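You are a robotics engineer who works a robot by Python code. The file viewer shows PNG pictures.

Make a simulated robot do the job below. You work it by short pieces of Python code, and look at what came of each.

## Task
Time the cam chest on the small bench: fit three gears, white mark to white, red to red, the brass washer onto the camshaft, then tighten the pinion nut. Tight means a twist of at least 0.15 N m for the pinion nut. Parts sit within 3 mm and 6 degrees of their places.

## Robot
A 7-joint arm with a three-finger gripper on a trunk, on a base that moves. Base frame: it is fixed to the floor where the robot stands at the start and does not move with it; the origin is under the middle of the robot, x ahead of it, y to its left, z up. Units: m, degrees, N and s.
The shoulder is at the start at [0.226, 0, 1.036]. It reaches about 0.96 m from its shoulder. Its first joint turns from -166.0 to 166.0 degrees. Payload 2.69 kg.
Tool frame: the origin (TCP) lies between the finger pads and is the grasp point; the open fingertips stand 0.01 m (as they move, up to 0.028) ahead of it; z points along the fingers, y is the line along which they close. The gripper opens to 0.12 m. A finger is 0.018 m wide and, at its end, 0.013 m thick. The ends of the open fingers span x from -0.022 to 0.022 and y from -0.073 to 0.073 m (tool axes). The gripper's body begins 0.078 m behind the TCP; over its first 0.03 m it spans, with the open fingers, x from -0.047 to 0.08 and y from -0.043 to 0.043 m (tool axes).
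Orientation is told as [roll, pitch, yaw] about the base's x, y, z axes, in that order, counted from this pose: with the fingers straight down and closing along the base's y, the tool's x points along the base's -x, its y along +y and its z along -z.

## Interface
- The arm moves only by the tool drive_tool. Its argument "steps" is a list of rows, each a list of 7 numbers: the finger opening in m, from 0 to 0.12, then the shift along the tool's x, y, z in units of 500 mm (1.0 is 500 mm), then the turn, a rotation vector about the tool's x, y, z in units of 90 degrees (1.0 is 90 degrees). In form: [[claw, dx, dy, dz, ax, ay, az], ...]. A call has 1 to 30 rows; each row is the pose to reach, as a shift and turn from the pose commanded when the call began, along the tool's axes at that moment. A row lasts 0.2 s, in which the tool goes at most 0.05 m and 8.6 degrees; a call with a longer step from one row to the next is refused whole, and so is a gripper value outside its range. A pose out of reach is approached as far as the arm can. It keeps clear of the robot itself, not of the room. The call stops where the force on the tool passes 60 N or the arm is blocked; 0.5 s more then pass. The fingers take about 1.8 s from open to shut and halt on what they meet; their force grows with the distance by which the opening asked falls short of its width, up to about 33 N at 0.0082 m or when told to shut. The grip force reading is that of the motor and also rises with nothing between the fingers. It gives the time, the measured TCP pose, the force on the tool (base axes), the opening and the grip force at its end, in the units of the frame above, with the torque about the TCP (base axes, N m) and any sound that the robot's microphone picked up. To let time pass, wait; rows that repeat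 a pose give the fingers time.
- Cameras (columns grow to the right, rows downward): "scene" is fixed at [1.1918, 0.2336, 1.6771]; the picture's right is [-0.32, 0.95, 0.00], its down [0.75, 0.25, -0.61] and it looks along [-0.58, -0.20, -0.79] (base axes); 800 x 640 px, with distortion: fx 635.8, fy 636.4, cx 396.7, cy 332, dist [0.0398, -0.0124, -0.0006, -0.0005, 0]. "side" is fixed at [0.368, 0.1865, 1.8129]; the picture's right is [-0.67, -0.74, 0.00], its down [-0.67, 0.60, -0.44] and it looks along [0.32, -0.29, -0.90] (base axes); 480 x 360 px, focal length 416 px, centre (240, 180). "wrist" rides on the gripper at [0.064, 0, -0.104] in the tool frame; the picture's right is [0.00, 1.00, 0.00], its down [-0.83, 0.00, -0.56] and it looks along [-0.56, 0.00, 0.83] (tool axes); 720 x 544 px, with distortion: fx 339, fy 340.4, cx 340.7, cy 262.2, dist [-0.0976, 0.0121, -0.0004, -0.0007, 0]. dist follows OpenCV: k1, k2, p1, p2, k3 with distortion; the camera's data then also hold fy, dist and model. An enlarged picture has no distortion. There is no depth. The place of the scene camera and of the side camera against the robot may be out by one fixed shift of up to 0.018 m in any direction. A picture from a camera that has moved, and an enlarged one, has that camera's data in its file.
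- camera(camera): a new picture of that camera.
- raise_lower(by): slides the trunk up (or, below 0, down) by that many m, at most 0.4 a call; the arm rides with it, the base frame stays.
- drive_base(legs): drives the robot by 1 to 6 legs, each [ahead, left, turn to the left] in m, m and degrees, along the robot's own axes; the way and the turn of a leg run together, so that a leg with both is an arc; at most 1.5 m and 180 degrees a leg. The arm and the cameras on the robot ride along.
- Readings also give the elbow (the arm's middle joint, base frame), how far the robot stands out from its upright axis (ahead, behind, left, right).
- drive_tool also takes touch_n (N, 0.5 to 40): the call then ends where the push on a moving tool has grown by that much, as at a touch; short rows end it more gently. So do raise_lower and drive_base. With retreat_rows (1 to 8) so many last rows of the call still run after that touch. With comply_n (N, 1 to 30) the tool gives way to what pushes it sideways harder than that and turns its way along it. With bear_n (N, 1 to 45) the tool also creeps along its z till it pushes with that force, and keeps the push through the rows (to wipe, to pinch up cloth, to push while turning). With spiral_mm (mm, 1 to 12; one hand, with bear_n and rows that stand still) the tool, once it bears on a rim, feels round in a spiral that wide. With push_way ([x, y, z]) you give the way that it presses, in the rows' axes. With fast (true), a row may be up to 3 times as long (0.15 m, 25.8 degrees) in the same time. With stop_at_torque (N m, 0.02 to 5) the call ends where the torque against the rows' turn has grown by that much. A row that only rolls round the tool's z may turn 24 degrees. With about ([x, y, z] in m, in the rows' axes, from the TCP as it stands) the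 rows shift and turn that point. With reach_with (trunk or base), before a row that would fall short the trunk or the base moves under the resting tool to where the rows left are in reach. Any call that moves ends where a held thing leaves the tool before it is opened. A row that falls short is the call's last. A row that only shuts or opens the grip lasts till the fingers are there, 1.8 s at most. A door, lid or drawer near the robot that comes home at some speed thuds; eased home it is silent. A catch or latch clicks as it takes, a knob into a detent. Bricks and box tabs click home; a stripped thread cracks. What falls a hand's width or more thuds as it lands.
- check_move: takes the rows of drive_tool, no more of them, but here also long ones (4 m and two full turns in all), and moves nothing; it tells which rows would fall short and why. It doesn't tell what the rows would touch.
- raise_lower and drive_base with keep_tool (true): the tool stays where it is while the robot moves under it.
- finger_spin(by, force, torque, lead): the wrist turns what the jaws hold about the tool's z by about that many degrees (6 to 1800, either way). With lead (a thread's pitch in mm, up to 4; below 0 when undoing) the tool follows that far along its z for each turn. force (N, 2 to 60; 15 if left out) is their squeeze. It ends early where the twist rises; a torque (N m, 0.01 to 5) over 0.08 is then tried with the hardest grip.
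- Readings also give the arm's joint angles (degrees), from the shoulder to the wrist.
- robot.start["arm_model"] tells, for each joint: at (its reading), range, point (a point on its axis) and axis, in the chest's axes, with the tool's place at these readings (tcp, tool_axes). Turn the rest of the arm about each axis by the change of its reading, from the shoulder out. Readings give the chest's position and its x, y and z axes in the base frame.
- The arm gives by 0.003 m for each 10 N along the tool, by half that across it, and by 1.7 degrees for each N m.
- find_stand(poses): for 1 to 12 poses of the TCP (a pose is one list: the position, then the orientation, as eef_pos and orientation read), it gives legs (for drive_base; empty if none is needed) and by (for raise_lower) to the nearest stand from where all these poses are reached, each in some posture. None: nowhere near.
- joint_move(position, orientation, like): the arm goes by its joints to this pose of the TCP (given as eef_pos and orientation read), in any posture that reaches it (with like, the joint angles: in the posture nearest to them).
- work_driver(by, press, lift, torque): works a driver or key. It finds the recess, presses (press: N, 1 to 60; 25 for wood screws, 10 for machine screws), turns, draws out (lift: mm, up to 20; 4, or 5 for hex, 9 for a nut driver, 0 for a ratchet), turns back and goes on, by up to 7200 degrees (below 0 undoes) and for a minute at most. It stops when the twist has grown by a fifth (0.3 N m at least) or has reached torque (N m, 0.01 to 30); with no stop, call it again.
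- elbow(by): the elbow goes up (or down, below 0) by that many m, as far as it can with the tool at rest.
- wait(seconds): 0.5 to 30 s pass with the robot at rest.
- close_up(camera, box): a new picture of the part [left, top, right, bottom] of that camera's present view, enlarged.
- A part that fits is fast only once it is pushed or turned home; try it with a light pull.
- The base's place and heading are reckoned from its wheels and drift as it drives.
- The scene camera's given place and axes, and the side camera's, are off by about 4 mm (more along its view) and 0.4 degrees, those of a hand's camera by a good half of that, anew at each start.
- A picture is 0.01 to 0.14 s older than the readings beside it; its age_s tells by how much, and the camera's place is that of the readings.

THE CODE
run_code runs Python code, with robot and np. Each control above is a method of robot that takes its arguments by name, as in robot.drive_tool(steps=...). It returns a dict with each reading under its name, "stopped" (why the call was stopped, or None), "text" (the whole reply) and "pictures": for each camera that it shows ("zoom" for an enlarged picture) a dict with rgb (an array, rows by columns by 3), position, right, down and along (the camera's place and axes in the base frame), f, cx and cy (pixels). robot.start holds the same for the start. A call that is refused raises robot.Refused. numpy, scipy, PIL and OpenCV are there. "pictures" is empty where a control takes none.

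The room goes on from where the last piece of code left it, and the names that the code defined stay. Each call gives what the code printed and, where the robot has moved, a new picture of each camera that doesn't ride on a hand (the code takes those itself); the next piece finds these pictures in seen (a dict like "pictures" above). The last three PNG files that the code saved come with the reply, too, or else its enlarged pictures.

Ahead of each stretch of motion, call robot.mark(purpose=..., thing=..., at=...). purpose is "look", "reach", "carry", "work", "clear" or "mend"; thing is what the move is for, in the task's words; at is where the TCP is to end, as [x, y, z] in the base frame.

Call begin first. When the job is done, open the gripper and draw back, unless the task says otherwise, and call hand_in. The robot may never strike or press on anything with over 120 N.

Request:
begin()

```text
The code runs in /workdir/runs/start0.
t: 0.0
eef_pos: [0.5437, 0.291, 1.1125]
orientation: [0.0, 0.0, -0.1]
ft_force: [0.1, 0.5, 0.6]
wrist_torque: [0.01, 0.0, 0.01]
width: 0.1201
grasp_force: 0.1
joint angles: [-95.6, 111.1, 60.2, 96.7, -116.9, -114.7, -12.7]
elbow: [0.226, 0.3307, 1.1813]
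trunk travel left (down, up): [-0.613, 0.0]
robot x, y, heading: [0.0019, 0.0004, -0.0]
stands out: [0.59, 0.306, 0.399, 0.306]
chest position: [0.1251, -0.0005, 1.0351]
chest axes: [[1.0, 0.0, 0.0], [0.0, 1.0, 0.0], [0.0, 0.0, 1.0]]
at 0 s; pictures: scene, side
```

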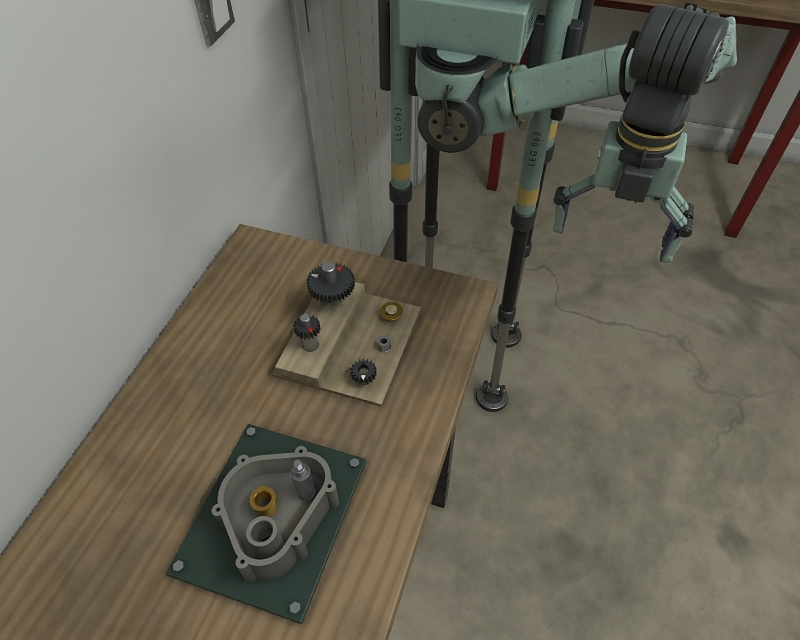

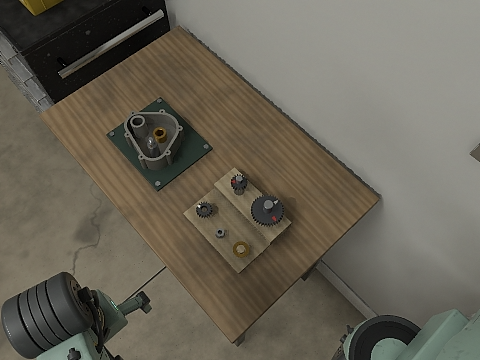

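```python
from PIL import Image
import cv2, json
print({k:(v if k not in ('pictures',) else list(v.keys())) for k,v in robot.start.items()})
def save(p,name):
    Image.fromarray(p['rgb']).save(name)
z1=robot.close_up(camera='scene',box=[265,250,435,410])
print(z1['text']); print({k:v for k,v in z1['pictures']['zoom'].items() if k!='rgb'}, z1['pictures']['zoom']['rgb'].shape)
z2=robot.close_up(camera='scene',box=[195,430,355,590])
save(z1['pictures']['zoom'],'a.png'); save(z2['pictures']['zoom'],'b.png')
```

```text
{'stopped': None, 'text': 't: 0.0\neef_pos: [0.5437, 0.291, 1.1125]\norientation: [0.0, 0.0, -0.1]\nft_force: [0.1, 0.5, 0.6]\nwrist_torque: [0.01, 0.0, 0.01]\nwidth: 0.1201\ngrasp_force: 0.1\njoint angles: [-95.6, 111.1, 60.2, 96.7, -116.9, -114.7, -12.7]\nelbow: [0.226, 0.3307, 1.1813]\ntrunk travel left (down, up): [-0.613, 0.0]\nrobot x, y, heading: [0.0019, 0.0004, -0.0]\nstands out: [0.59, 0.306, 0.399, 0.306]\nchest position: [0.1251, -0.0005, 1.0351]\nchest axes: [[1.0, 0.0, 0.0], [0.0, 1.0, 0.0], [0.0, 0.0, 1.0]]', 't': 0.0, 'eef_pos': [0.5437, 0.291, 1.1125], 'orientation': [0.0, 0.0, -0.1], 'ft_force': [0.1, 0.5, 0.6], 'wrist_torque': [0.01, 0.0, 0.01], 'width': 0.1201, 'grasp_force': 0.1, 'joint angles': [-95.6, 111.1, 60.2, 96.7, -116.9, -114.7, -12.7], 'elbow': [0.226, 0.3307, 1.1813], 'trunk travel left (down, up)': [-0.613, 0.0], 'robot x, y, heading': [0.0019, 0.0004, -0.0], 'stands out': [0.59, 0.306, 0.399, 0.306], 'chest position': [0.1251, -0.0005, 1.0351], 'chest axes': [[1.0, 0.0, 0.0], [0.0, 1.0, 0.0], [0.0, 0.0, 1.0]], 'pictures': ['scene', 'wrist', 'side'], 'arm_model': {'at': [-95.64, 111.07, 60.21, 96.72, -116.93, -114.73, -12.75], 'range': [[-164.0, 164.0], [-66.0, 124.0], [-147.0, 147.0], [2.0, 147.0], [-164.0, 164.0], [-115.0,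 115.0], [-172.0, 172.0]], 'point': [[0.1, 0.0, 0.1], [0.1, 0.0, 0.0], [0.0901, 0.1003, 0.0388], [0.0981, 0.331, 0.1458], [0.2005, 0.3401, 0.2085], [0.4174, 0.291, 0.3109], [0.4174, 0.291, 0.2409]], 'axis': [[0.0, 0.0, -1.0], [0.9952, 0.0983, 0.0], [-0.0917, 0.9286, 0.3595], [0.4638, 0.3593, -0.8098], [0.8859, -0.2005, 0.4184], [-0.2208, -0.9753, 0.0], [0.0001, 0.0, -1.0]], 'slides': [False, False, False, False, False, False, False], 'tcp': [0.4174, 0.291, 0.0755], 'tool_axes': [[-1.0, 0.0001, -0.0001], [0.0001, 1.0, 0.0], [0.0001, 0.0, -1.0]]}}
4.01 times; it has an f, cx and cy of its own
{'position': array([1.1918, 0.2336, 1.6771]), 'right': array([-0.321 ,  0.9471,  0.    ]), 'down': array([ 0.7472,  0.2532, -0.6144]), 'along': array([-0.5819, -0.1972, -0.789 ]), 'f': 2547.4, 'cx': 586.5, 'cy': 327.7, 'age_s': 0.032} (640, 800, 3)
at 0 s; pictures: a.png, b.png
```

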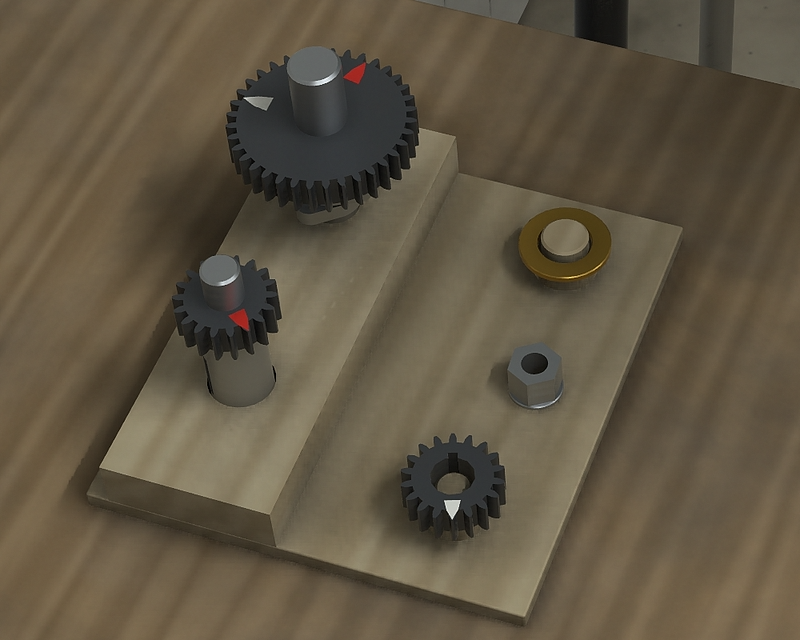

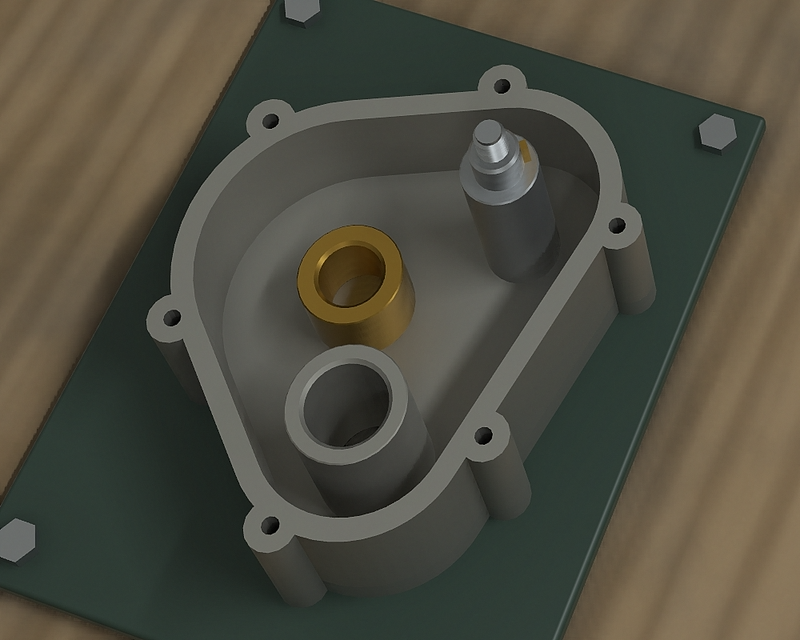

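```python
z3=robot.close_up(camera='side',box=[180,165,300,275])
z4=robot.close_up(camera='side',box=[110,100,200,180])
z5=robot.close_up(camera='scene',box=[270,445,330,505])
for z in (z3,z4,z5): print(z['text'],{k:v for k,v in z['pictures']['zoom'].items() if k!='rgb'}, z['pictures']['zoom']['rgb'].shape)
save(z3['pictures']['zoom'],'a.png'); save(z4['pictures']['zoom'],'b.png'); save(z5['pictures']['zoom'],'c.png')
```

```text
3.27 times; it has an f, cx and cy of its own {'position': array([0.368 , 0.1865, 1.8129]), 'right': array([-0.6717, -0.7409,  0.    ]), 'down': array([-0.6669,  0.6046, -0.4356]), 'along': array([ 0.3227, -0.2926, -0.9001]), 'f': 1360.5, 'cx': 240.0, 'cy': 49.1, 'age_s': 0.019} (360, 480, 3)
4.50 times; it has an f, cx and cy of its own {'position': array([0.368 , 0.1865, 1.8129]), 'right': array([-0.6717, -0.7409,  0.    ]), 'down': array([-0.6669,  0.6046, -0.4356]), 'along': array([ 0.3227, -0.2926, -0.9001]), 'f': 1870.7, 'cx': 622.5, 'cy': 360.0, 'age_s': 0.019} (360, 480, 3)
10.71 times; it has an f, cx and cy of its own {'position': array([1.1918, 0.2336, 1.6771]), 'right': array([-0.321 ,  0.9471,  0.    ]), 'down': array([ 0.7472,  0.2532, -0.6144]), 'along': array([-0.5819, -0.1972, -0.789 ]), 'f': 6808.2, 'cx': 1432.0, 'cy': -1205.9, 'age_s': 0.032} (640, 800, 3)
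at 0 s; pictures: a.png, b.png, c.png
```

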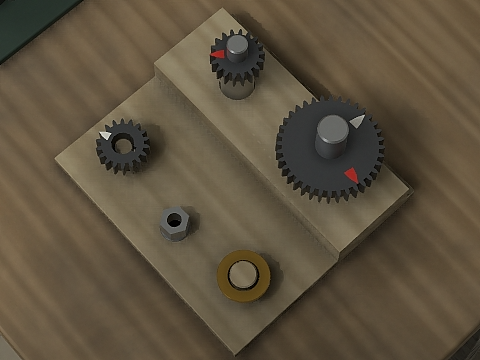

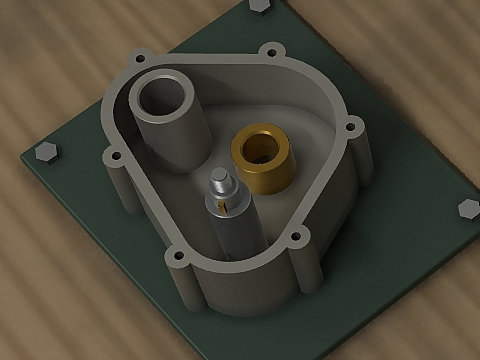

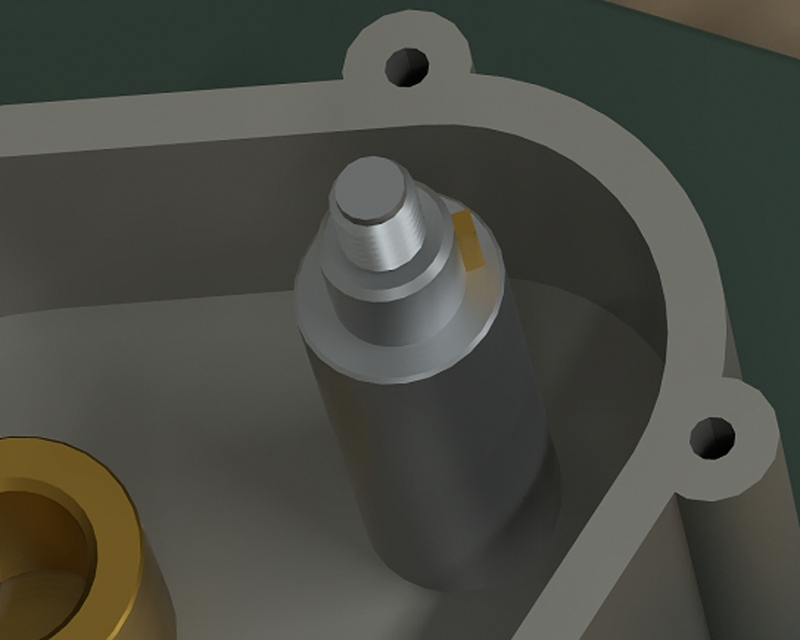

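```python
def ray(p,u,v):
    if 'dist' in p and p['dist'] is not None:
        K=np.array([[p['f'],0,p['cx']],[0,p.get('fy',p['f']),p['cy']],[0,0,1.]])
        x,y=cv2.undistortPoints(np.array([[[u,v]]],float),K,np.array(p['dist'],float))[0,0]
    else:
        x,y=(u-p['cx'])/p['f'],(v-p['cy'])/p['f']
    d=np.array(p['along'])+x*np.array(p['right'])+y*np.array(p['down'])
    return np.array(p['position'],float),d/np.linalg.norm(d)
def tri(*rs):
    A=np.zeros((3,3));b=np.zeros(3)
    for o,d in rs:
        M=np.eye(3)-np.outer(d,d);A+=M;b+=M@o
    X=np.linalg.solve(A,b)
    return X,[np.linalg.norm(np.cross(X-o,d)) for o,d in rs]
Z=lambda z:z['pictures']['zoom']
np.set_printoptions(precision=4,suppress=True,linewidth=150)
pts={'camtop':((z1,314,64),(z3,333,129)),'brtop':((z1,219,270),(z3,237,44)),'washerpeg':((z1,565,237),(z3,243,274)),'nut':((z1,534,363),(z3,174,220)),'pinion':((z1,453,474),(z3,122,143)),
'crank':((z2,488,132),(z4,219,174)),'bush':((z2,350,273),(z4,260,145)),'tube':((z2,346,404),(z4,161,96)),
'h1':((z2,502,86),(z4,296,236)),'h2':((z2,617,225),(z4,179,256)),'h3':((z2,484,435),(z4,116,156)),'h4':((z2,270,525),(z4,140,58)),'h5':((z2,172,317),(z4,272,52)),'h6':((z2,270,121),(z4,351,127))}
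for k,v in pts.items():
    print(k,*tri(*[ray(Z(z),u,w) for z,u,w in v]))
w=robot.camera(camera='wrist'); print({k:v for k,v in w['pictures']['wrist'].items() if k!='rgb'})
save(w['pictures']['wrist'],'a.png')
z6=robot.close_up(camera='scene',box=[540,130,720,280]); save(Z(z6),'b.png')
z7=robot.close_up(camera='side',box=[60,260,180,350]); save(Z(z7),'c.png')
```

```text
camtop [ 0.583  -0.0878  0.9716] [np.float64(0.005135082411246945), np.float64(0.005135082411246956)]
brtop [ 0.678  -0.0873  0.9573] [np.float64(0.005160300290765629), np.float64(0.005160300290765578)]
washerpeg [0.5681 0.0074 0.8879] [np.float64(0.0056587990023294395), np.float64(0.005658799002329428)]
nut [0.6309 0.0165 0.8858] [np.float64(0.005386287938231912), np.float64(0.005386287938231883)]
pinion [0.6971 0.0081 0.8966] [np.float64(0.005353938559478643), np.float64(0.005353938559478634)]
crank [0.8962 0.     0.9633] [np.float64(0.004711862187555167), np.float64(0.00471186218755519)]
bush [ 0.9314 -0.0408  0.9059] [np.float64(0.005710641609711532), np.float64(0.005710641609711578)]
tube [ 0.978  -0.0134  0.9327] [np.float64(0.004779361211536063), np.float64(0.004779361211536028)]
h1 [ 0.8623 -0.0164  0.9212] [np.float64(0.005162219343380703), np.float64(0.005162219343380738)]
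h2 [0.8953 0.0382 0.9214] [np.float64(0.004855946315675139), np.float64(0.004855946315675173)]
h3 [0.9702 0.0263 0.9218] [np.float64(0.00478965602855728), np.float64(0.004789656028557304)]
h4 [ 1.0147 -0.0222  0.9218] [np.float64(0.0049839488885728145), np.float64(0.00498394888857284)]
h5 [ 0.9671 -0.0806  0.9214] [np.float64(0.005310331656483511), np.float64(0.005310331656483507)]
h6 [ 0.8975 -0.0829  0.9203] [np.float64(0.005193084544359611), np.float64(0.005193084544359542)]
{'position': array([0.4803, 0.2912, 1.2155]), 'right': array([-0.0044,  1.    , -0.0007]), 'down': array([0.8303, 0.0041, 0.5574]), 'along': array([ 0.5574,  0.0019, -0.8303]), 'f': 339.0, 'cx': 340.7, 'cy': 262.2, 'fy': 340.4, 'dist': array([-0.0976,  0.0121, -0.0004, -0.0007,  0.    ]), 'model': 'radial', 'age_s': 0.023}
at 0 s; pictures: a.png, b.png, c.png
```

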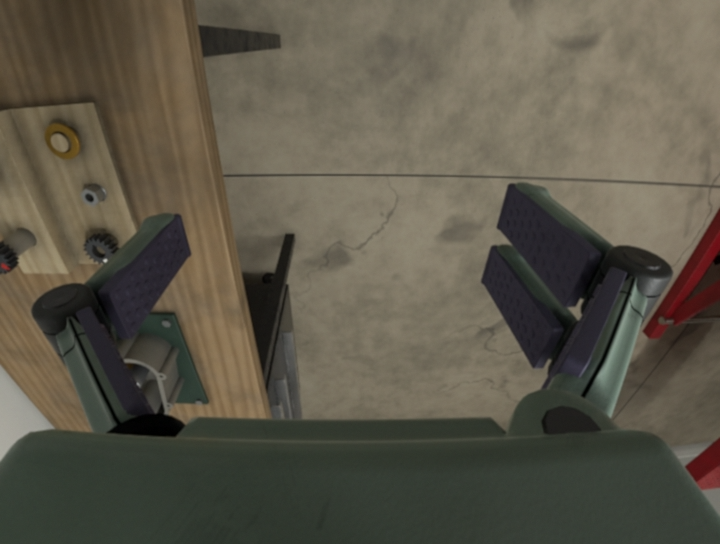

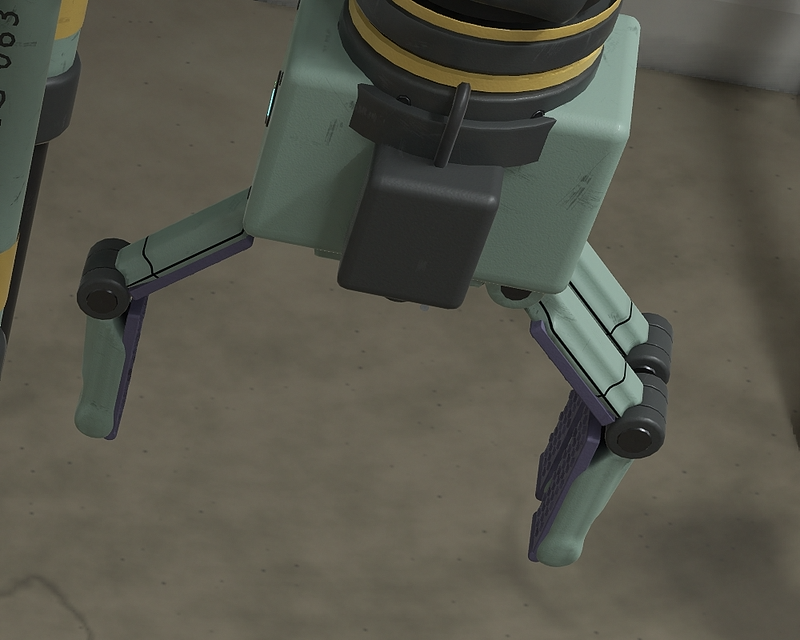

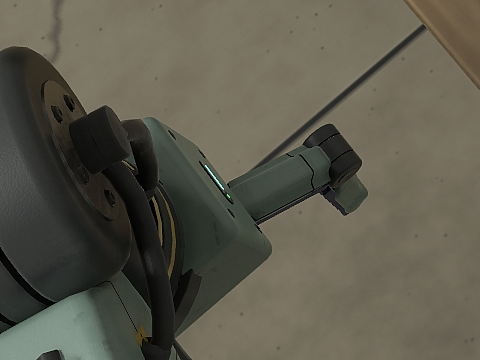

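```python
S=robot.start['pictures']['scene']; D=robot.start['pictures']['side']
print({k:v for k,v in S.items() if k!='rgb'}); print({k:v for k,v in D.items() if k!='rgb'})
print(tri(ray(S,496,283),ray(D,234,343)), tri(ray(S,241,224),ray(D,380,199)))
def onz(p,u,v,z):
    o,d=ray(p,u,v); return o+d*(z-o[2])/d[2]
print(onz(D,41,115,.862),onz(D,177,27,.862))
print('feet',onz(S,492,397,0.01),onz(S,507,334,0.01))
poses=[[0.583,-0.088,0.96,0,0,0],[0.568,0.007,0.885,0,0,0],[0.978,-0.013,0.96,0,0,0],[0.978,-0.013,1.05,0,0,0],[0.93,-0.04,1.05,0,0,0]]
print(robot.find_stand(poses=poses)['text'])
```

```text
{'position': array([1.1918, 0.2336, 1.6771]), 'right': array([-0.321 ,  0.9471,  0.    ]), 'down': array([ 0.7472,  0.2532, -0.6144]), 'along': array([-0.5819, -0.1972, -0.789 ]), 'f': 635.8, 'cx': 396.7, 'cy': 332.0, 'fy': 636.4, 'dist': array([ 0.0398, -0.0124, -0.0006, -0.0005,  0.    ]), 'model': 'radial', 'age_s': 0.032}
{'position': array([0.368 , 0.1865, 1.8129]), 'right': array([-0.6717, -0.7409,  0.    ]), 'down': array([-0.6669,  0.6046, -0.4356]), 'along': array([ 0.3227, -0.2926, -0.9001]), 'f': 415.7, 'cx': 240.0, 'cy': 180.0, 'age_s': 0.019}
(array([0.4309, 0.152 , 0.8584]), [np.float64(0.0055028731619387265), np.float64(0.0055028731619386935)]) (array([ 0.4354, -0.3392,  0.8572]), [np.float64(0.007664140461135938), np.float64(0.007664140461135845)])
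[1.2235 0.1494 0.862 ] [ 1.2291 -0.3313  0.862 ]
feet [0.108  0.1758 0.01  ] [-0.147   0.1656  0.01  ]
legs: [[0.525, 0.45, 0.0]]
by: 0.0
at 0 s; pictures: scene, side
```

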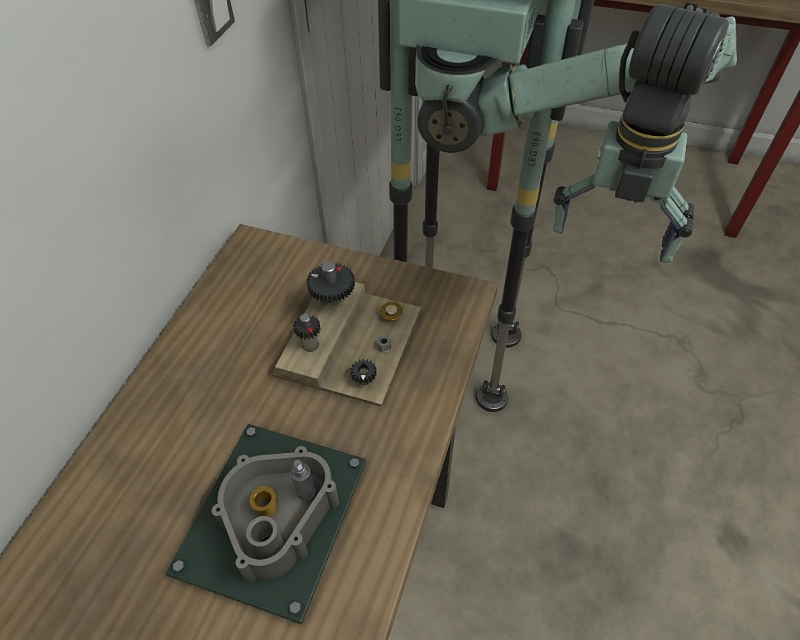

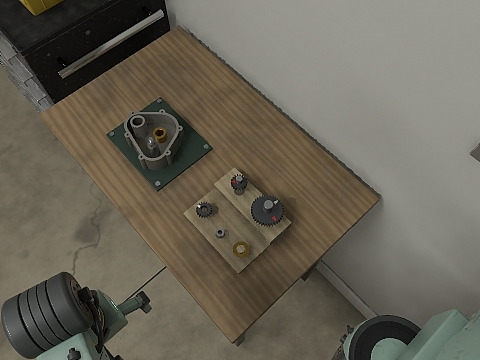

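```python
def zoom(cam,u,v,k=6):
    W,H={'scene':(800,640),'side':(480,360),'wrist':(720,544)}[cam]
    w,h=W/k,H/k
    l=min(max(u-w/2,0),W-w);t=min(max(v-h/2,0),H-h)
    return robot.close_up(camera=cam,box=[float(l),float(t),float(l+w),float(t+h)])['pictures']['zoom']
P0={}
P0['s_cam']=zoom('scene',330,285,10);P0['s_br']=zoom('scene',308,333,10);P0['s_pin']=zoom('scene',372,362,10);P0['s_wash']=zoom('scene',388,325,10)
P0['s_crank']=Z(z5);P0['s_bush']=zoom('scene',263,516,9);P0['s_chest']=Z(z2);P0['s_tray']=Z(z1)
P0['d_cam']=zoom('side',267,210,7);P0['d_br']=zoom('side',239,184,10);P0['d_pin']=zoom('side',211,220,8);P0['d_wash']=zoom('side',232,243,8)
P0['d_crank']=zoom('side',152,145,12);P0['d_bush']=zoom('side',150,132,8);P0['d_chest']=Z(z4);P0['d_tray']=Z(z3)
P0['w_tray']=zoom('wrist',80,195,2.6);P0['w_chest']=zoom('wrist',160,365,4)
save(P0['s_cam'],'a.png');save(P0['s_br'],'b.png');save(P0['s_pin'],'c.png')
```

```text
at 0 s; pictures: a.png, b.png, c.png
```

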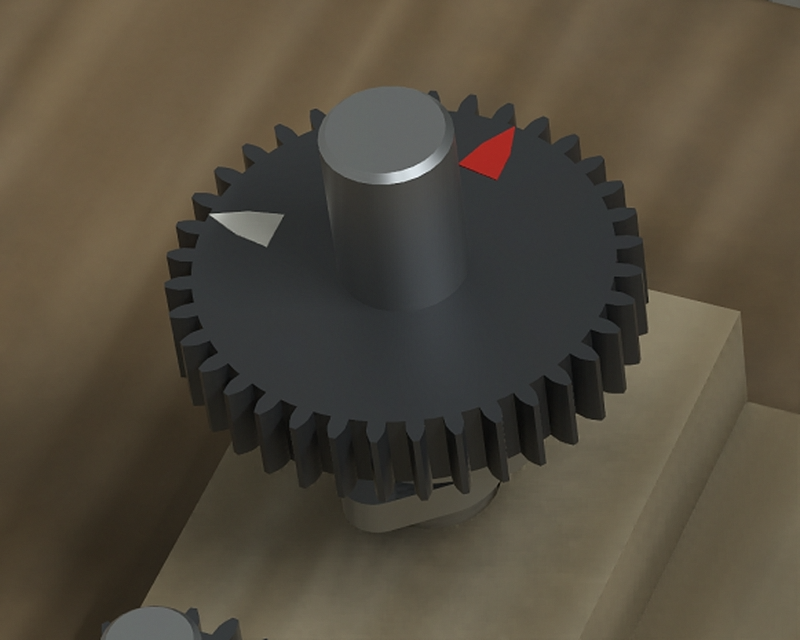

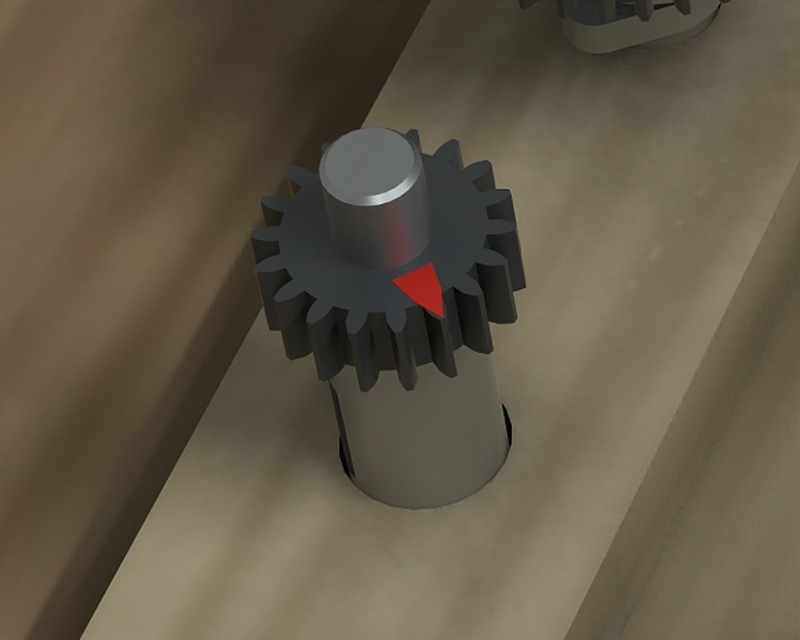

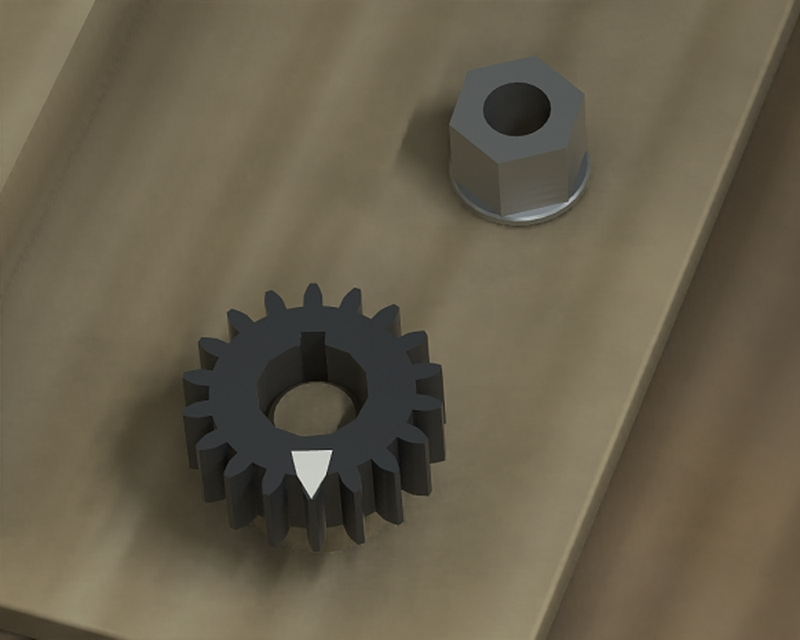

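```python
def mosaic(ps,name,cols=2):
    ims=[p['rgb'] if isinstance(p,dict) else p for p in ps]
    h=max(i.shape[0] for i in ims);w=max(i.shape[1] for i in ims)
    rows=(len(ims)+cols-1)//cols
    M=np.zeros((rows*h,cols*w,3),np.uint8)
    for k,i in enumerate(ims): M[(k//cols)*h:(k//cols)*h+i.shape[0],(k%cols)*w:(k%cols)*w+i.shape[1]]=i
    Image.fromarray(M).save(name)
save(P0['s_wash'],'a.png');mosaic([P0[k] for k in ('d_cam','d_br','d_pin','d_wash','d_crank','d_bush')],'b.png');save(P0['w_tray'],'c.png')
```

```text
at 0 s; pictures: a.png, b.png, c.png
```

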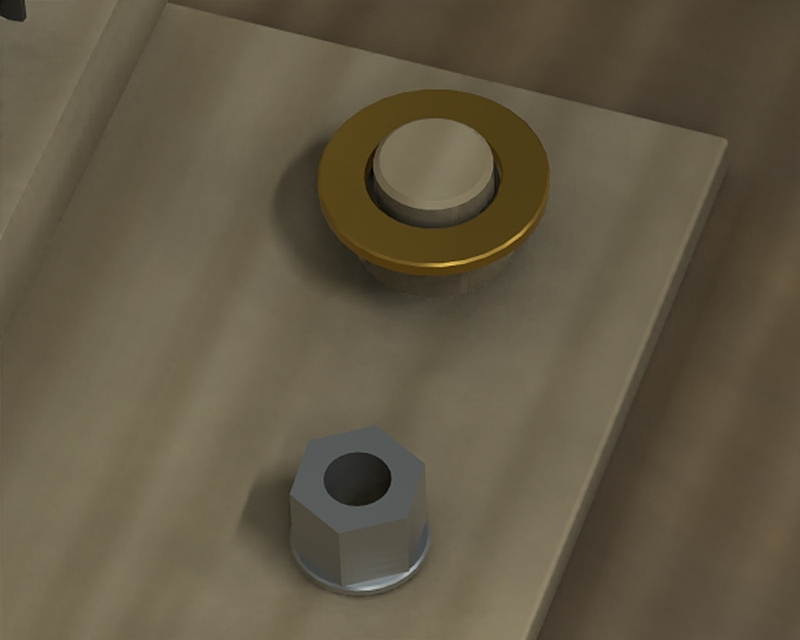

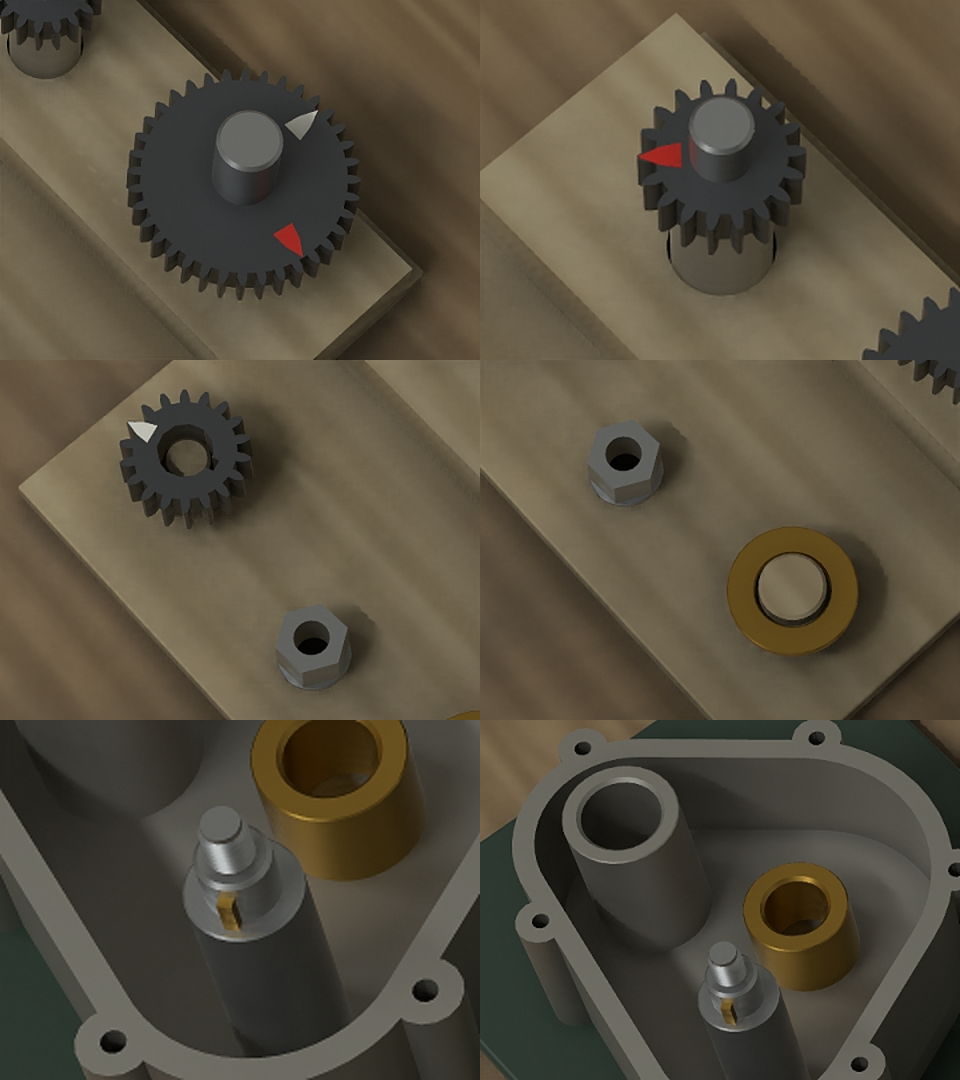

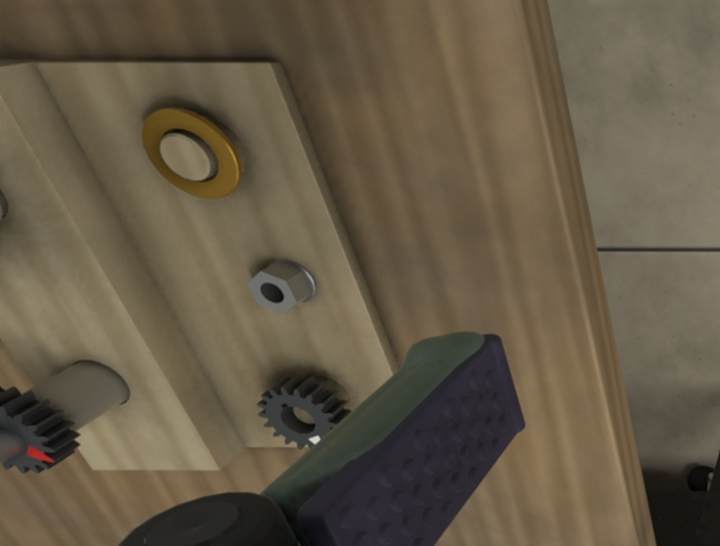

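```python
from scipy.spatial.transform import Rotation as Rot
from scipy.optimize import least_squares
def camRT(p,c=None):
    R=np.array([p['right'],p['down'],p['along']],float).T
    U,_,Vt=np.linalg.svd(R);R=U@Vt
    o=np.array(p['position'],float)
    if c is not None:
        o=o+R@c[:3];R=R@Rot.from_rotvec(c[3:6]).as_matrix()
    return o,R
def proj(p,X,c=None):
    o,R=camRT(p,c);q=(np.atleast_2d(X)-o)@R
    return np.stack([p['f']*q[:,0]/q[:,2]+p['cx'],p['f']*q[:,1]/q[:,2]+p['cy']],1)
def bp(p,u,v,z,c=None):
    o,R=camRT(p,c);d=R@np.array([(u-p['cx'])/p['f'],(v-p['cy'])/p['f'],1]);return o+d*(z-o[2])/d[2]
obs={'camtop':[('s_cam',386,130),('d_cam',249,140)],
'camW':[('s_cam',209,214),('d_cam',317,111)],'camR':[('s_cam',514,127),('d_cam',302,256)],
'brtop':[('s_br',370,161),('d_br',241.5,123)],'brR':[('s_br',443,318),('d_br',159,157),('w_tray',54,461)],
'pinW':[('s_pin',311,499),('d_pin',127,63)],'pinKey':[('s_pin',313,332)],
'nut':[('s_pin',517,109),('d_pin',311,277),('d_wash',143,94),('s_wash',357,478.5),('w_tray',272.5,292)],
'wpeg':[('s_wash',434,160),('d_wash',312,225),('w_tray',184,156)],
'crank':[('s_crank',370,188),('d_crank',221,104)],
'h1':[('s_crank',407,67),('d_crank',425,270)],'h2':[('s_crank',712,438),('d_crank',113,322)],
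'h3':[('s_chest',484,435),('d_bush',60,200)],'h4':[('s_chest',270,525),('d_bush',102,28)],'h5':[('s_chest',172,317),('d_bush',337,18)],'h6':[('s_chest',270,121),('d_chest',351,127)],
'bush':[('s_chest',350,273),('d_bush',315.5,186)],'tube':[('s_chest',346,404),('d_bush',140.5,94.5)],
'trayc':[('s_wash',728,139),('w_tray',277,62),('d_tray',235,354)]}
del obs['pinKey']
names=list(obs)
X0=np.array([tri(*[ray(P0[k],u,v) for k,u,v in obs[n]])[0] for n in names])
def res(x):
    C={'s':x[0:6].copy(),'d':x[6:12].copy(),'w':x[12:18]};sh=x[18:21];X=x[21:].reshape(-1,3);r=[]
    for n,Xi in zip(names,X):
        for k,u,v in obs[n]:
            r+=list((proj(P0[k],Xi-(sh if k[0]!='w' else 0),C[k[0]])[0]-[u,v])/1.0)
    for k,s in (('s',1),('d',1),('w',.6)):
        r+=list(C[k][:3]/(0.003*s))+list(C[k][3:]/(np.radians(.3)*s))
    r+=list(sh/0.008)
    hz=np.array([X[names.index('h%d'%i)][2] for i in range(1,7)]);r+=list((hz-hz.mean())/0.0002)
    return np.array(r)
sol=least_squares(res,np.r_[np.zeros(21),X0.ravel()],x_scale=1e-3)
x=sol.x;print(sol.cost);print(x[:21].reshape(-1,3))
X1=dict(zip(names,x[21:].reshape(-1,3)))
for n in names: print(n,X1[n])
def addshift(p,c,sh):
    o,R=camRT(p);c=c.copy();c[:3]+=R.T@sh;return c
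CC={'s':addshift(S,x[0:6],x[18:21]),'d':addshift(D,x[6:12],x[18:21]),'w':x[12:18]}
def ang(v): return np.degrees(np.arctan2(v[1],v[0]))
print('bush->crank',np.linalg.norm((X1['crank']-X1['bush'])[:2]),ang(X1['crank']-X1['bush']),'bush->tube',np.linalg.norm((X1['tube']-X1['bush'])[:2]),ang(X1['tube']-X1['bush']))
print('camW',ang(X1['camW']-X1['camtop']),'camR',ang(X1['camR']-X1['camtop']),'brR',ang(X1['brR']-X1['brtop']))
def top(p,c,ctr,half=0.025,n=500):
    g=(np.arange(n)+.5)/n*2*half-half
    xx,yy=np.meshgrid(g,-g)
    uv=proj(p,np.stack([ctr[0]+xx.ravel(),ctr[1]+yy.ravel(),np.full(n*n,ctr[2])],1),c).reshape(n,n,2).astype(np.float32)
    return cv2.remap(p['rgb'],uv[...,0]-.5,uv[...,1]-.5,cv2.INTER_CUBIC)
pc=bp(P0['s_pin'],313,390,X1['pinW'][2],CC['s']);print(pc,ang(X1['pinW']-pc),np.linalg.norm(X1['pinW']-pc))
```

```text
17.645036546237154
[[-0.0017 -0.0003  0.0003]
 [-0.0004 -0.0075  0.007 ]
 [-0.0005  0.0018 -0.0005]
 [-0.003   0.0029  0.0045]
 [ 0.0001  0.0003  0.0001]
 [ 0.0014  0.0024 -0.0031]
 [-0.0058 -0.0012 -0.0023]]
camtop [ 0.575  -0.0943  0.9637]
camW [ 0.575  -0.1278  0.9335]
camR [ 0.5424 -0.0886  0.9339]
brtop [ 0.67   -0.0941  0.9499]
brR [ 0.6824 -0.0792  0.9334]
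pinW [0.7082 0.0081 0.886 ]
nut [0.6232 0.0102 0.8761]
wpeg [0.5598 0.0012 0.8791]
crank [ 0.8899 -0.007   0.9547]
h1 [ 0.8559 -0.0235  0.9121]
h2 [0.8894 0.0312 0.9121]
h3 [0.9648 0.0188 0.9122]
h4 [ 1.0094 -0.0301  0.9121]
h5 [ 0.9612 -0.0887  0.912 ]
h6 [ 0.8913 -0.0906  0.912 ]
bush [ 0.9251 -0.0484  0.8953]
tube [ 0.9724 -0.0212  0.9233]
trayc [0.5253 0.0413 0.8599]
bush->crank 0.05430698733113349 130.36770532665756 bush->tube 0.05457325763632586 29.926826134480475
camW -90.11011945052876 camR 170.11652312809974 brR 50.265752292786736
[0.6897 0.0014 0.886 ] 19.816199145186868 0.019643708798683362
at 0 s; pictures: none, as the robot has not moved
```

```python
def circ(c,r,n=90,a0=0,a1=360):
    a=np.radians(np.linspace(a0,a1,n,endpoint=False));return np.stack([c[0]+r*np.cos(a),c[1]+r*np.sin(a),np.full(n,c[2])],1)
def overlay(p,c,sets,gain=1.0,cols=[(0,255,0),(255,0,0),(0,200,255),(255,255,0),(255,0,255),(255,128,0)]):
    im=np.ascontiguousarray(np.clip(p['rgb']*gain,0,255).astype(np.uint8))
    for i,X in enumerate(sets):
        for u,v in proj(p,X,c):
            if abs(u)<5000 and abs(v)<5000: cv2.circle(im,(int(round((u-.5)*16)),int(round((v-.5)*16))),12,cols[i%len(cols)],-1,cv2.LINE_AA,4)
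    return im
def zfront(p,c,ax,r,u,v):
    # height at which the pixel's ray first meets the upright cylinder
    o,R=camRT(p,c);d=R@np.array([(u-p['cx'])/p['f'],(v-p['cy'])/p['f'],1]);e=o[:2]-ax[:2]
    A=d[:2]@d[:2];B=2*e@d[:2];Cc=e@e-r*r;t=(-B-np.sqrt(max(B*B-4*A*Cc,0)))/(2*A);return o[2]+t*d[2]
def rside(p,c,ax,u,v):
    o,R=camRT(p,c);d=R@np.array([(u-p['cx'])/p['f'],(v-p['cy'])/p['f'],1]);e=o[:2]-ax[:2]
    return (e[0]*d[1]-e[1]*d[0])/np.linalg.norm(d[:2])
def dia(k,ax,a,b): return round(1000*abs(rside(P0[k],CC[k[0]],ax,*a)-rside(P0[k],CC[k[0]],ax,*b)),2)
def zf(k,ax,d,u,v): return round(zfront(P0[k],CC[k[0]],ax,d/2000,u,v),4)
a=X1['camtop'];print('cam stub',dia('s_cam',a,(318,140),(455,132)),'gear',dia('s_cam',a,(165,280),(644,265)),'face z',zf('s_cam',a,20,402,309),'tooth top',zf('s_cam',a,76,417,440),'bot',zf('s_cam',a,76,424,500))
a=X1['brtop'];print('br stub',dia('s_br',a,(319,172),(423,162)),'gear',dia('s_br',a,(251,238),(514,228)),'barrel',dia('s_br',a,(345,460),(507,440)),'face',zf('s_br',a,15,383,268),'tooth top',zf('s_br',a,40,398,334),'bot',zf('s_br',a,40,408,390),'block',zf('s_br',a,24,424,508))
a=pc;print('pin',dia('s_pin',a,(183,395),(443,388)),'bore',dia('s_pin',a,(258,392),(368,388)),'top',zf('s_pin',a,40,311,499),'bot',zf('s_pin',a,40,316,551))
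a=X1['nut'];print('nut flange',dia('s_pin',a,(450,170),(591,165)),'hole',dia('s_pin',a,(483,110),(551,108)),'bot',zf('s_pin',a,22.5,520,225),'hexbot',zf('s_pin',a,22,503,215))
H=[bp(P0['s_pin'],u,v,a[2],CC['s']) for u,v in ((499,163),(567,149),(585,96),(535,56),(467,70),(449,123))];print([(round(ang(h-a),1),round(np.linalg.norm(h-a)*1000,1)) for h in H])
a=X1['wpeg'];print('washer',dia('s_wash',a,(318,182),(550,178)),'id',dia('s_wash',a,(364,176),(503,174)),'peg',dia('s_wash',a,(373,166),(494,164)),'top',zf('s_wash',a,38,436,264),'bot',zf('s_wash',a,39,436,275),'ped',dia('s_wash',a,(358,262),(518,250)))
a=X1['crank'];print('crank top',dia('s_crank',a,(335,192),(406,184)),'thread',dia('s_crank',a,(338,240),(421,215)),'seat',dia('s_crank',a,(324,275),(458,245)),'body',dia('s_crank',a,(296,305),(502,265)))
print('thread bot',zf('s_crank',a,10,394,270),'seat top',zf('s_crank',a,14,400,288),'chamf',zf('s_crank',a,16,403,300),'shoulder',zf('s_crank',a,16,412,345),zf('s_crank',a,24,420,378))
a=X1['bush'];print('bush',dia('s_chest',a,(297,280),(403,266)),dia('s_chest',a,(314,278),(386,268)),dia('s_chest',a,(319,282),(384,272)))
a=X1['tube'];print('tube',dia('s_chest',a,(285,412),(407,396)),dia('s_chest',a,(299,410),(393,398)),dia('s_chest',a,(304,412),(390,400)))
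print('floor',zf('s_crank',X1['crank'],24,490,587))
save(P0['s_bush'],'a.png')
k=X1['crank'].copy();k[2]=0.932
mosaic([top(P0['s_crank'],CC['s'],k,.015),top(P0['d_crank'],CC['d'],k,.015),top(P0['s_pin'],CC['s'],pc,.022),top(P0['d_pin'],CC['d'],pc,.022)],'b.png')
```

```text
cam stub 21.03 gear 74.99 face z 0.9337 tooth top 0.9343 bot 0.9201
br stub 15.18 gear 38.44 barrel 25.16 face 0.9339 tooth top 0.9336 bot 0.9199 block 0.8796
pin 38.95 bore 16.49 top 0.8865 bot 0.8725
nut flange 22.46 hole 10.7 bot 0.8604 hexbot 0.8624
[(np.float64(4.8), np.float64(11.0)), (np.float64(63.6), np.float64(11.3)), (np.float64(121.3), np.float64(11.0)), (np.float64(-176.2), np.float64(10.8)), (np.float64(-115.4), np.float64(11.1)), (np.float64(-56.8), np.float64(11.0))]
washer 38.0 id 22.75 peg 19.77 top 0.8753 bot 0.8731 ped 26.65
crank top 7.98 thread 9.93 seat 15.83 body 24.28
thread bot 0.943 seat top 0.9421 chamf 0.941 shoulder 0.9292 0.9284
bush 31.7 21.6 19.67
tube 33.31 25.64 23.62
floor 0.867
at 0 s; pictures: a.png, b.png
```

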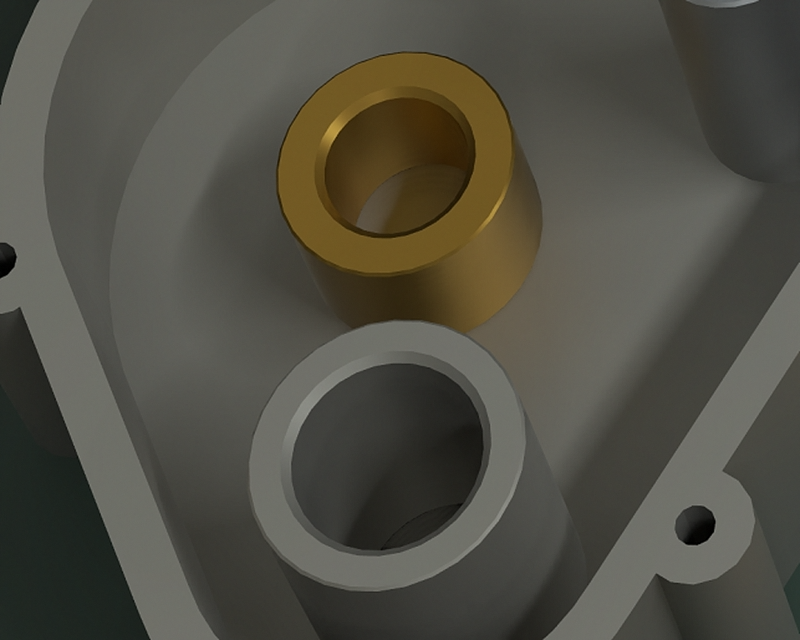

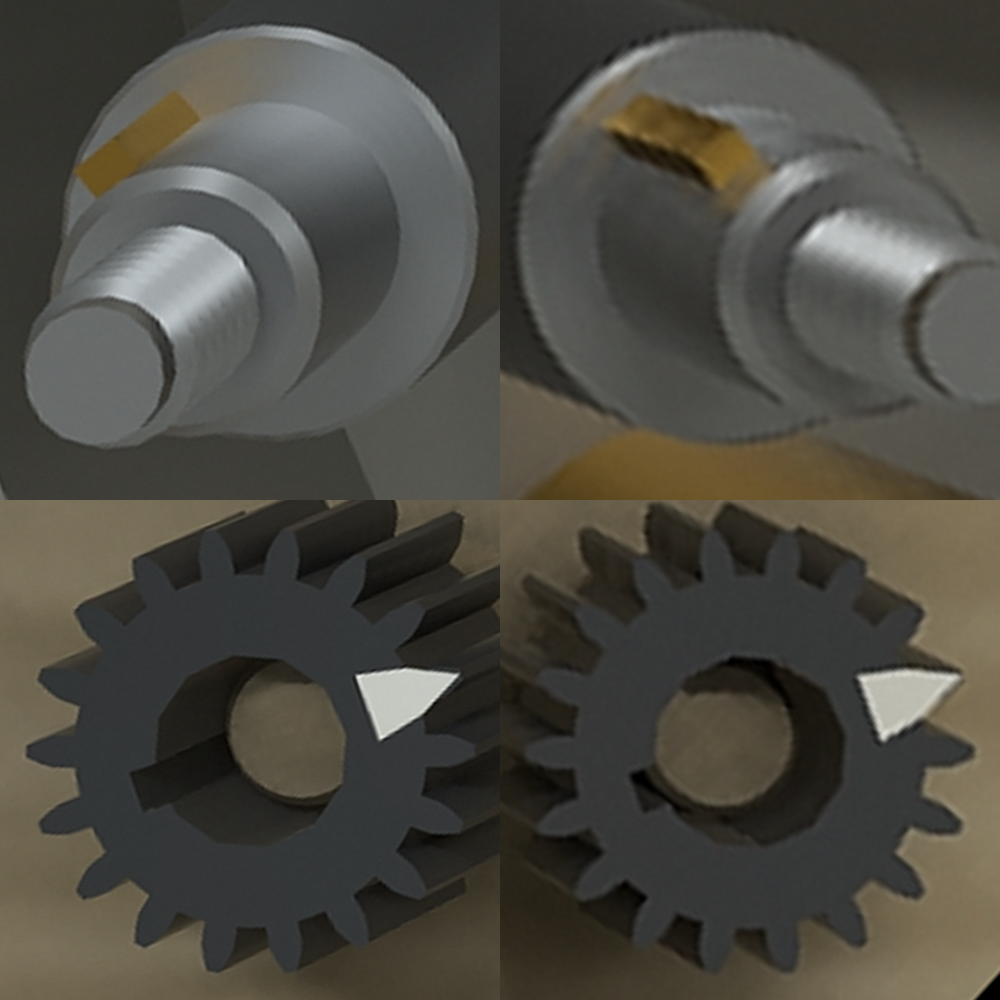

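```python
def Rtool(o): return Rot.from_euler('xyz',o,degrees=True).as_matrix()@np.diag([-1.,1,-1])
LOG=[]
def rep(r,full=False):
    global last
    last=r;LOG.append({k:v for k,v in r.items() if k!='pictures'})
    if full: print(r['text'])
    else:
        print({k:v for k,v in r.items() if k not in ('pictures','text','elbow','stands out','chest axes','chest position','robot x, y, heading')})
    return r
robot.mark(purpose='reach',thing='pinion gear',at=[0.944,0.234,1.112])
r=rep(robot.drive_base(legs=[[0.088,0.728,-60]]),True)
w=robot.camera(camera='wrist')['pictures']['wrist'];save(w,'a.png')
```

```text
t: 6.4
eef_pos: [0.9544, 0.2452, 1.1122]
orientation: [0.0, 0.0, -60.5]
ft_force: [0.2, -0.7, 0.0]
wrist_torque: [-0.02, -0.01, 0.0]
width: 0.1201
grasp_force: 0.1
joint angles: [-95.6, 111.1, 60.2, 96.7, -116.9, -114.7, -12.7]
elbow: [0.8317, 0.5418, 1.1851]
trunk travel left (down, up): [-0.613, 0.0]
robot x, y, heading: [0.4367, 0.5792, -60.4]
stands out: [0.591, 0.306, 0.399, 0.306]
chest position: [0.4956, 0.4656, 1.0369]
chest axes: [[0.492, -0.8706, -0.0002], [0.8706, 0.492, 0.0001], [0.0, -0.0002, 1.0]]
cut short: leg 1
at 6 s; pictures: scene, side, a.png
```

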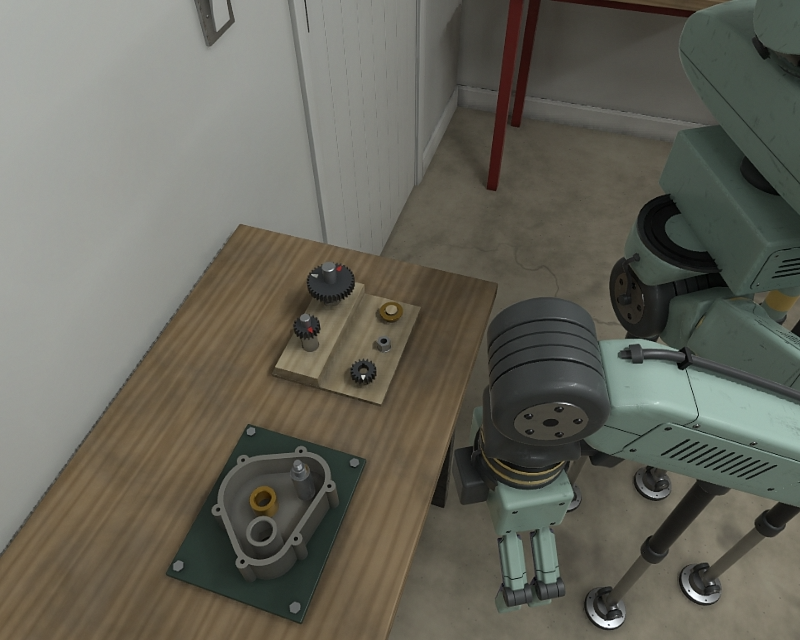

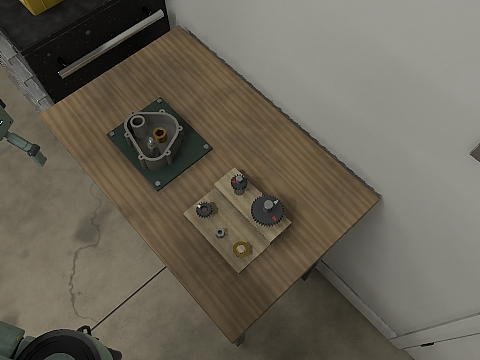

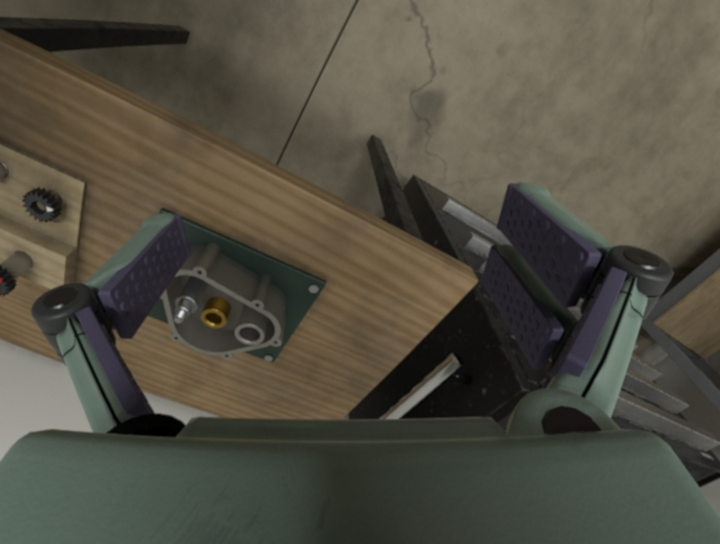

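```python
print(r['stopped'],[k for k in r])
c2=robot.close_up(camera='scene',box=[270,445,330,505])['pictures']['zoom']
g=lambda p:cv2.cvtColor(p['rgb'],cv2.COLOR_RGB2GRAY).astype(np.float32)
print(cv2.phaseCorrelate(g(c2),g(P0['s_crank'])))
W={}
W['1chest']=zoom('wrist',235,310,4);W['1tray']=zoom('wrist',60,235,5)
for k in W: print({a:b for a,b in W[k].items() if a!='rgb'})
mosaic([overlay(W[k],CC['w'],[np.array(list(X1.values()))]) for k in W],'a.png',1)
```

```text
None ['stopped', 'text', 't', 'eef_pos', 'orientation', 'ft_force', 'wrist_torque', 'width', 'grasp_force', 'joint angles', 'elbow', 'trunk travel left (down, up)', 'robot x, y, heading', 'stands out', 'chest position', 'chest axes', 'cut short', 'pictures']
((0.49456590756977903, 0.10008576732184338), 0.8847958616018295)
{'position': array([0.9229, 0.3002, 1.2154]), 'right': array([0.868 , 0.4965, 0.0006]), 'down': array([ 0.4125, -0.722 ,  0.5556]), 'along': array([ 0.2763, -0.482 , -0.8315]), 'f': 1291.5, 'cx': 779.7, 'cy': 82.6, 'age_s': 0.035}
{'position': array([0.9229, 0.3002, 1.2154]), 'right': array([0.868 , 0.4965, 0.0006]), 'down': array([ 0.4125, -0.722 ,  0.5556]), 'along': array([ 0.2763, -0.482 , -0.8315]), 'f': 1372.5, 'cx': 1543.5, 'cy': 395.5, 'age_s': 0.035}
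at 6 s; pictures: a.png
```

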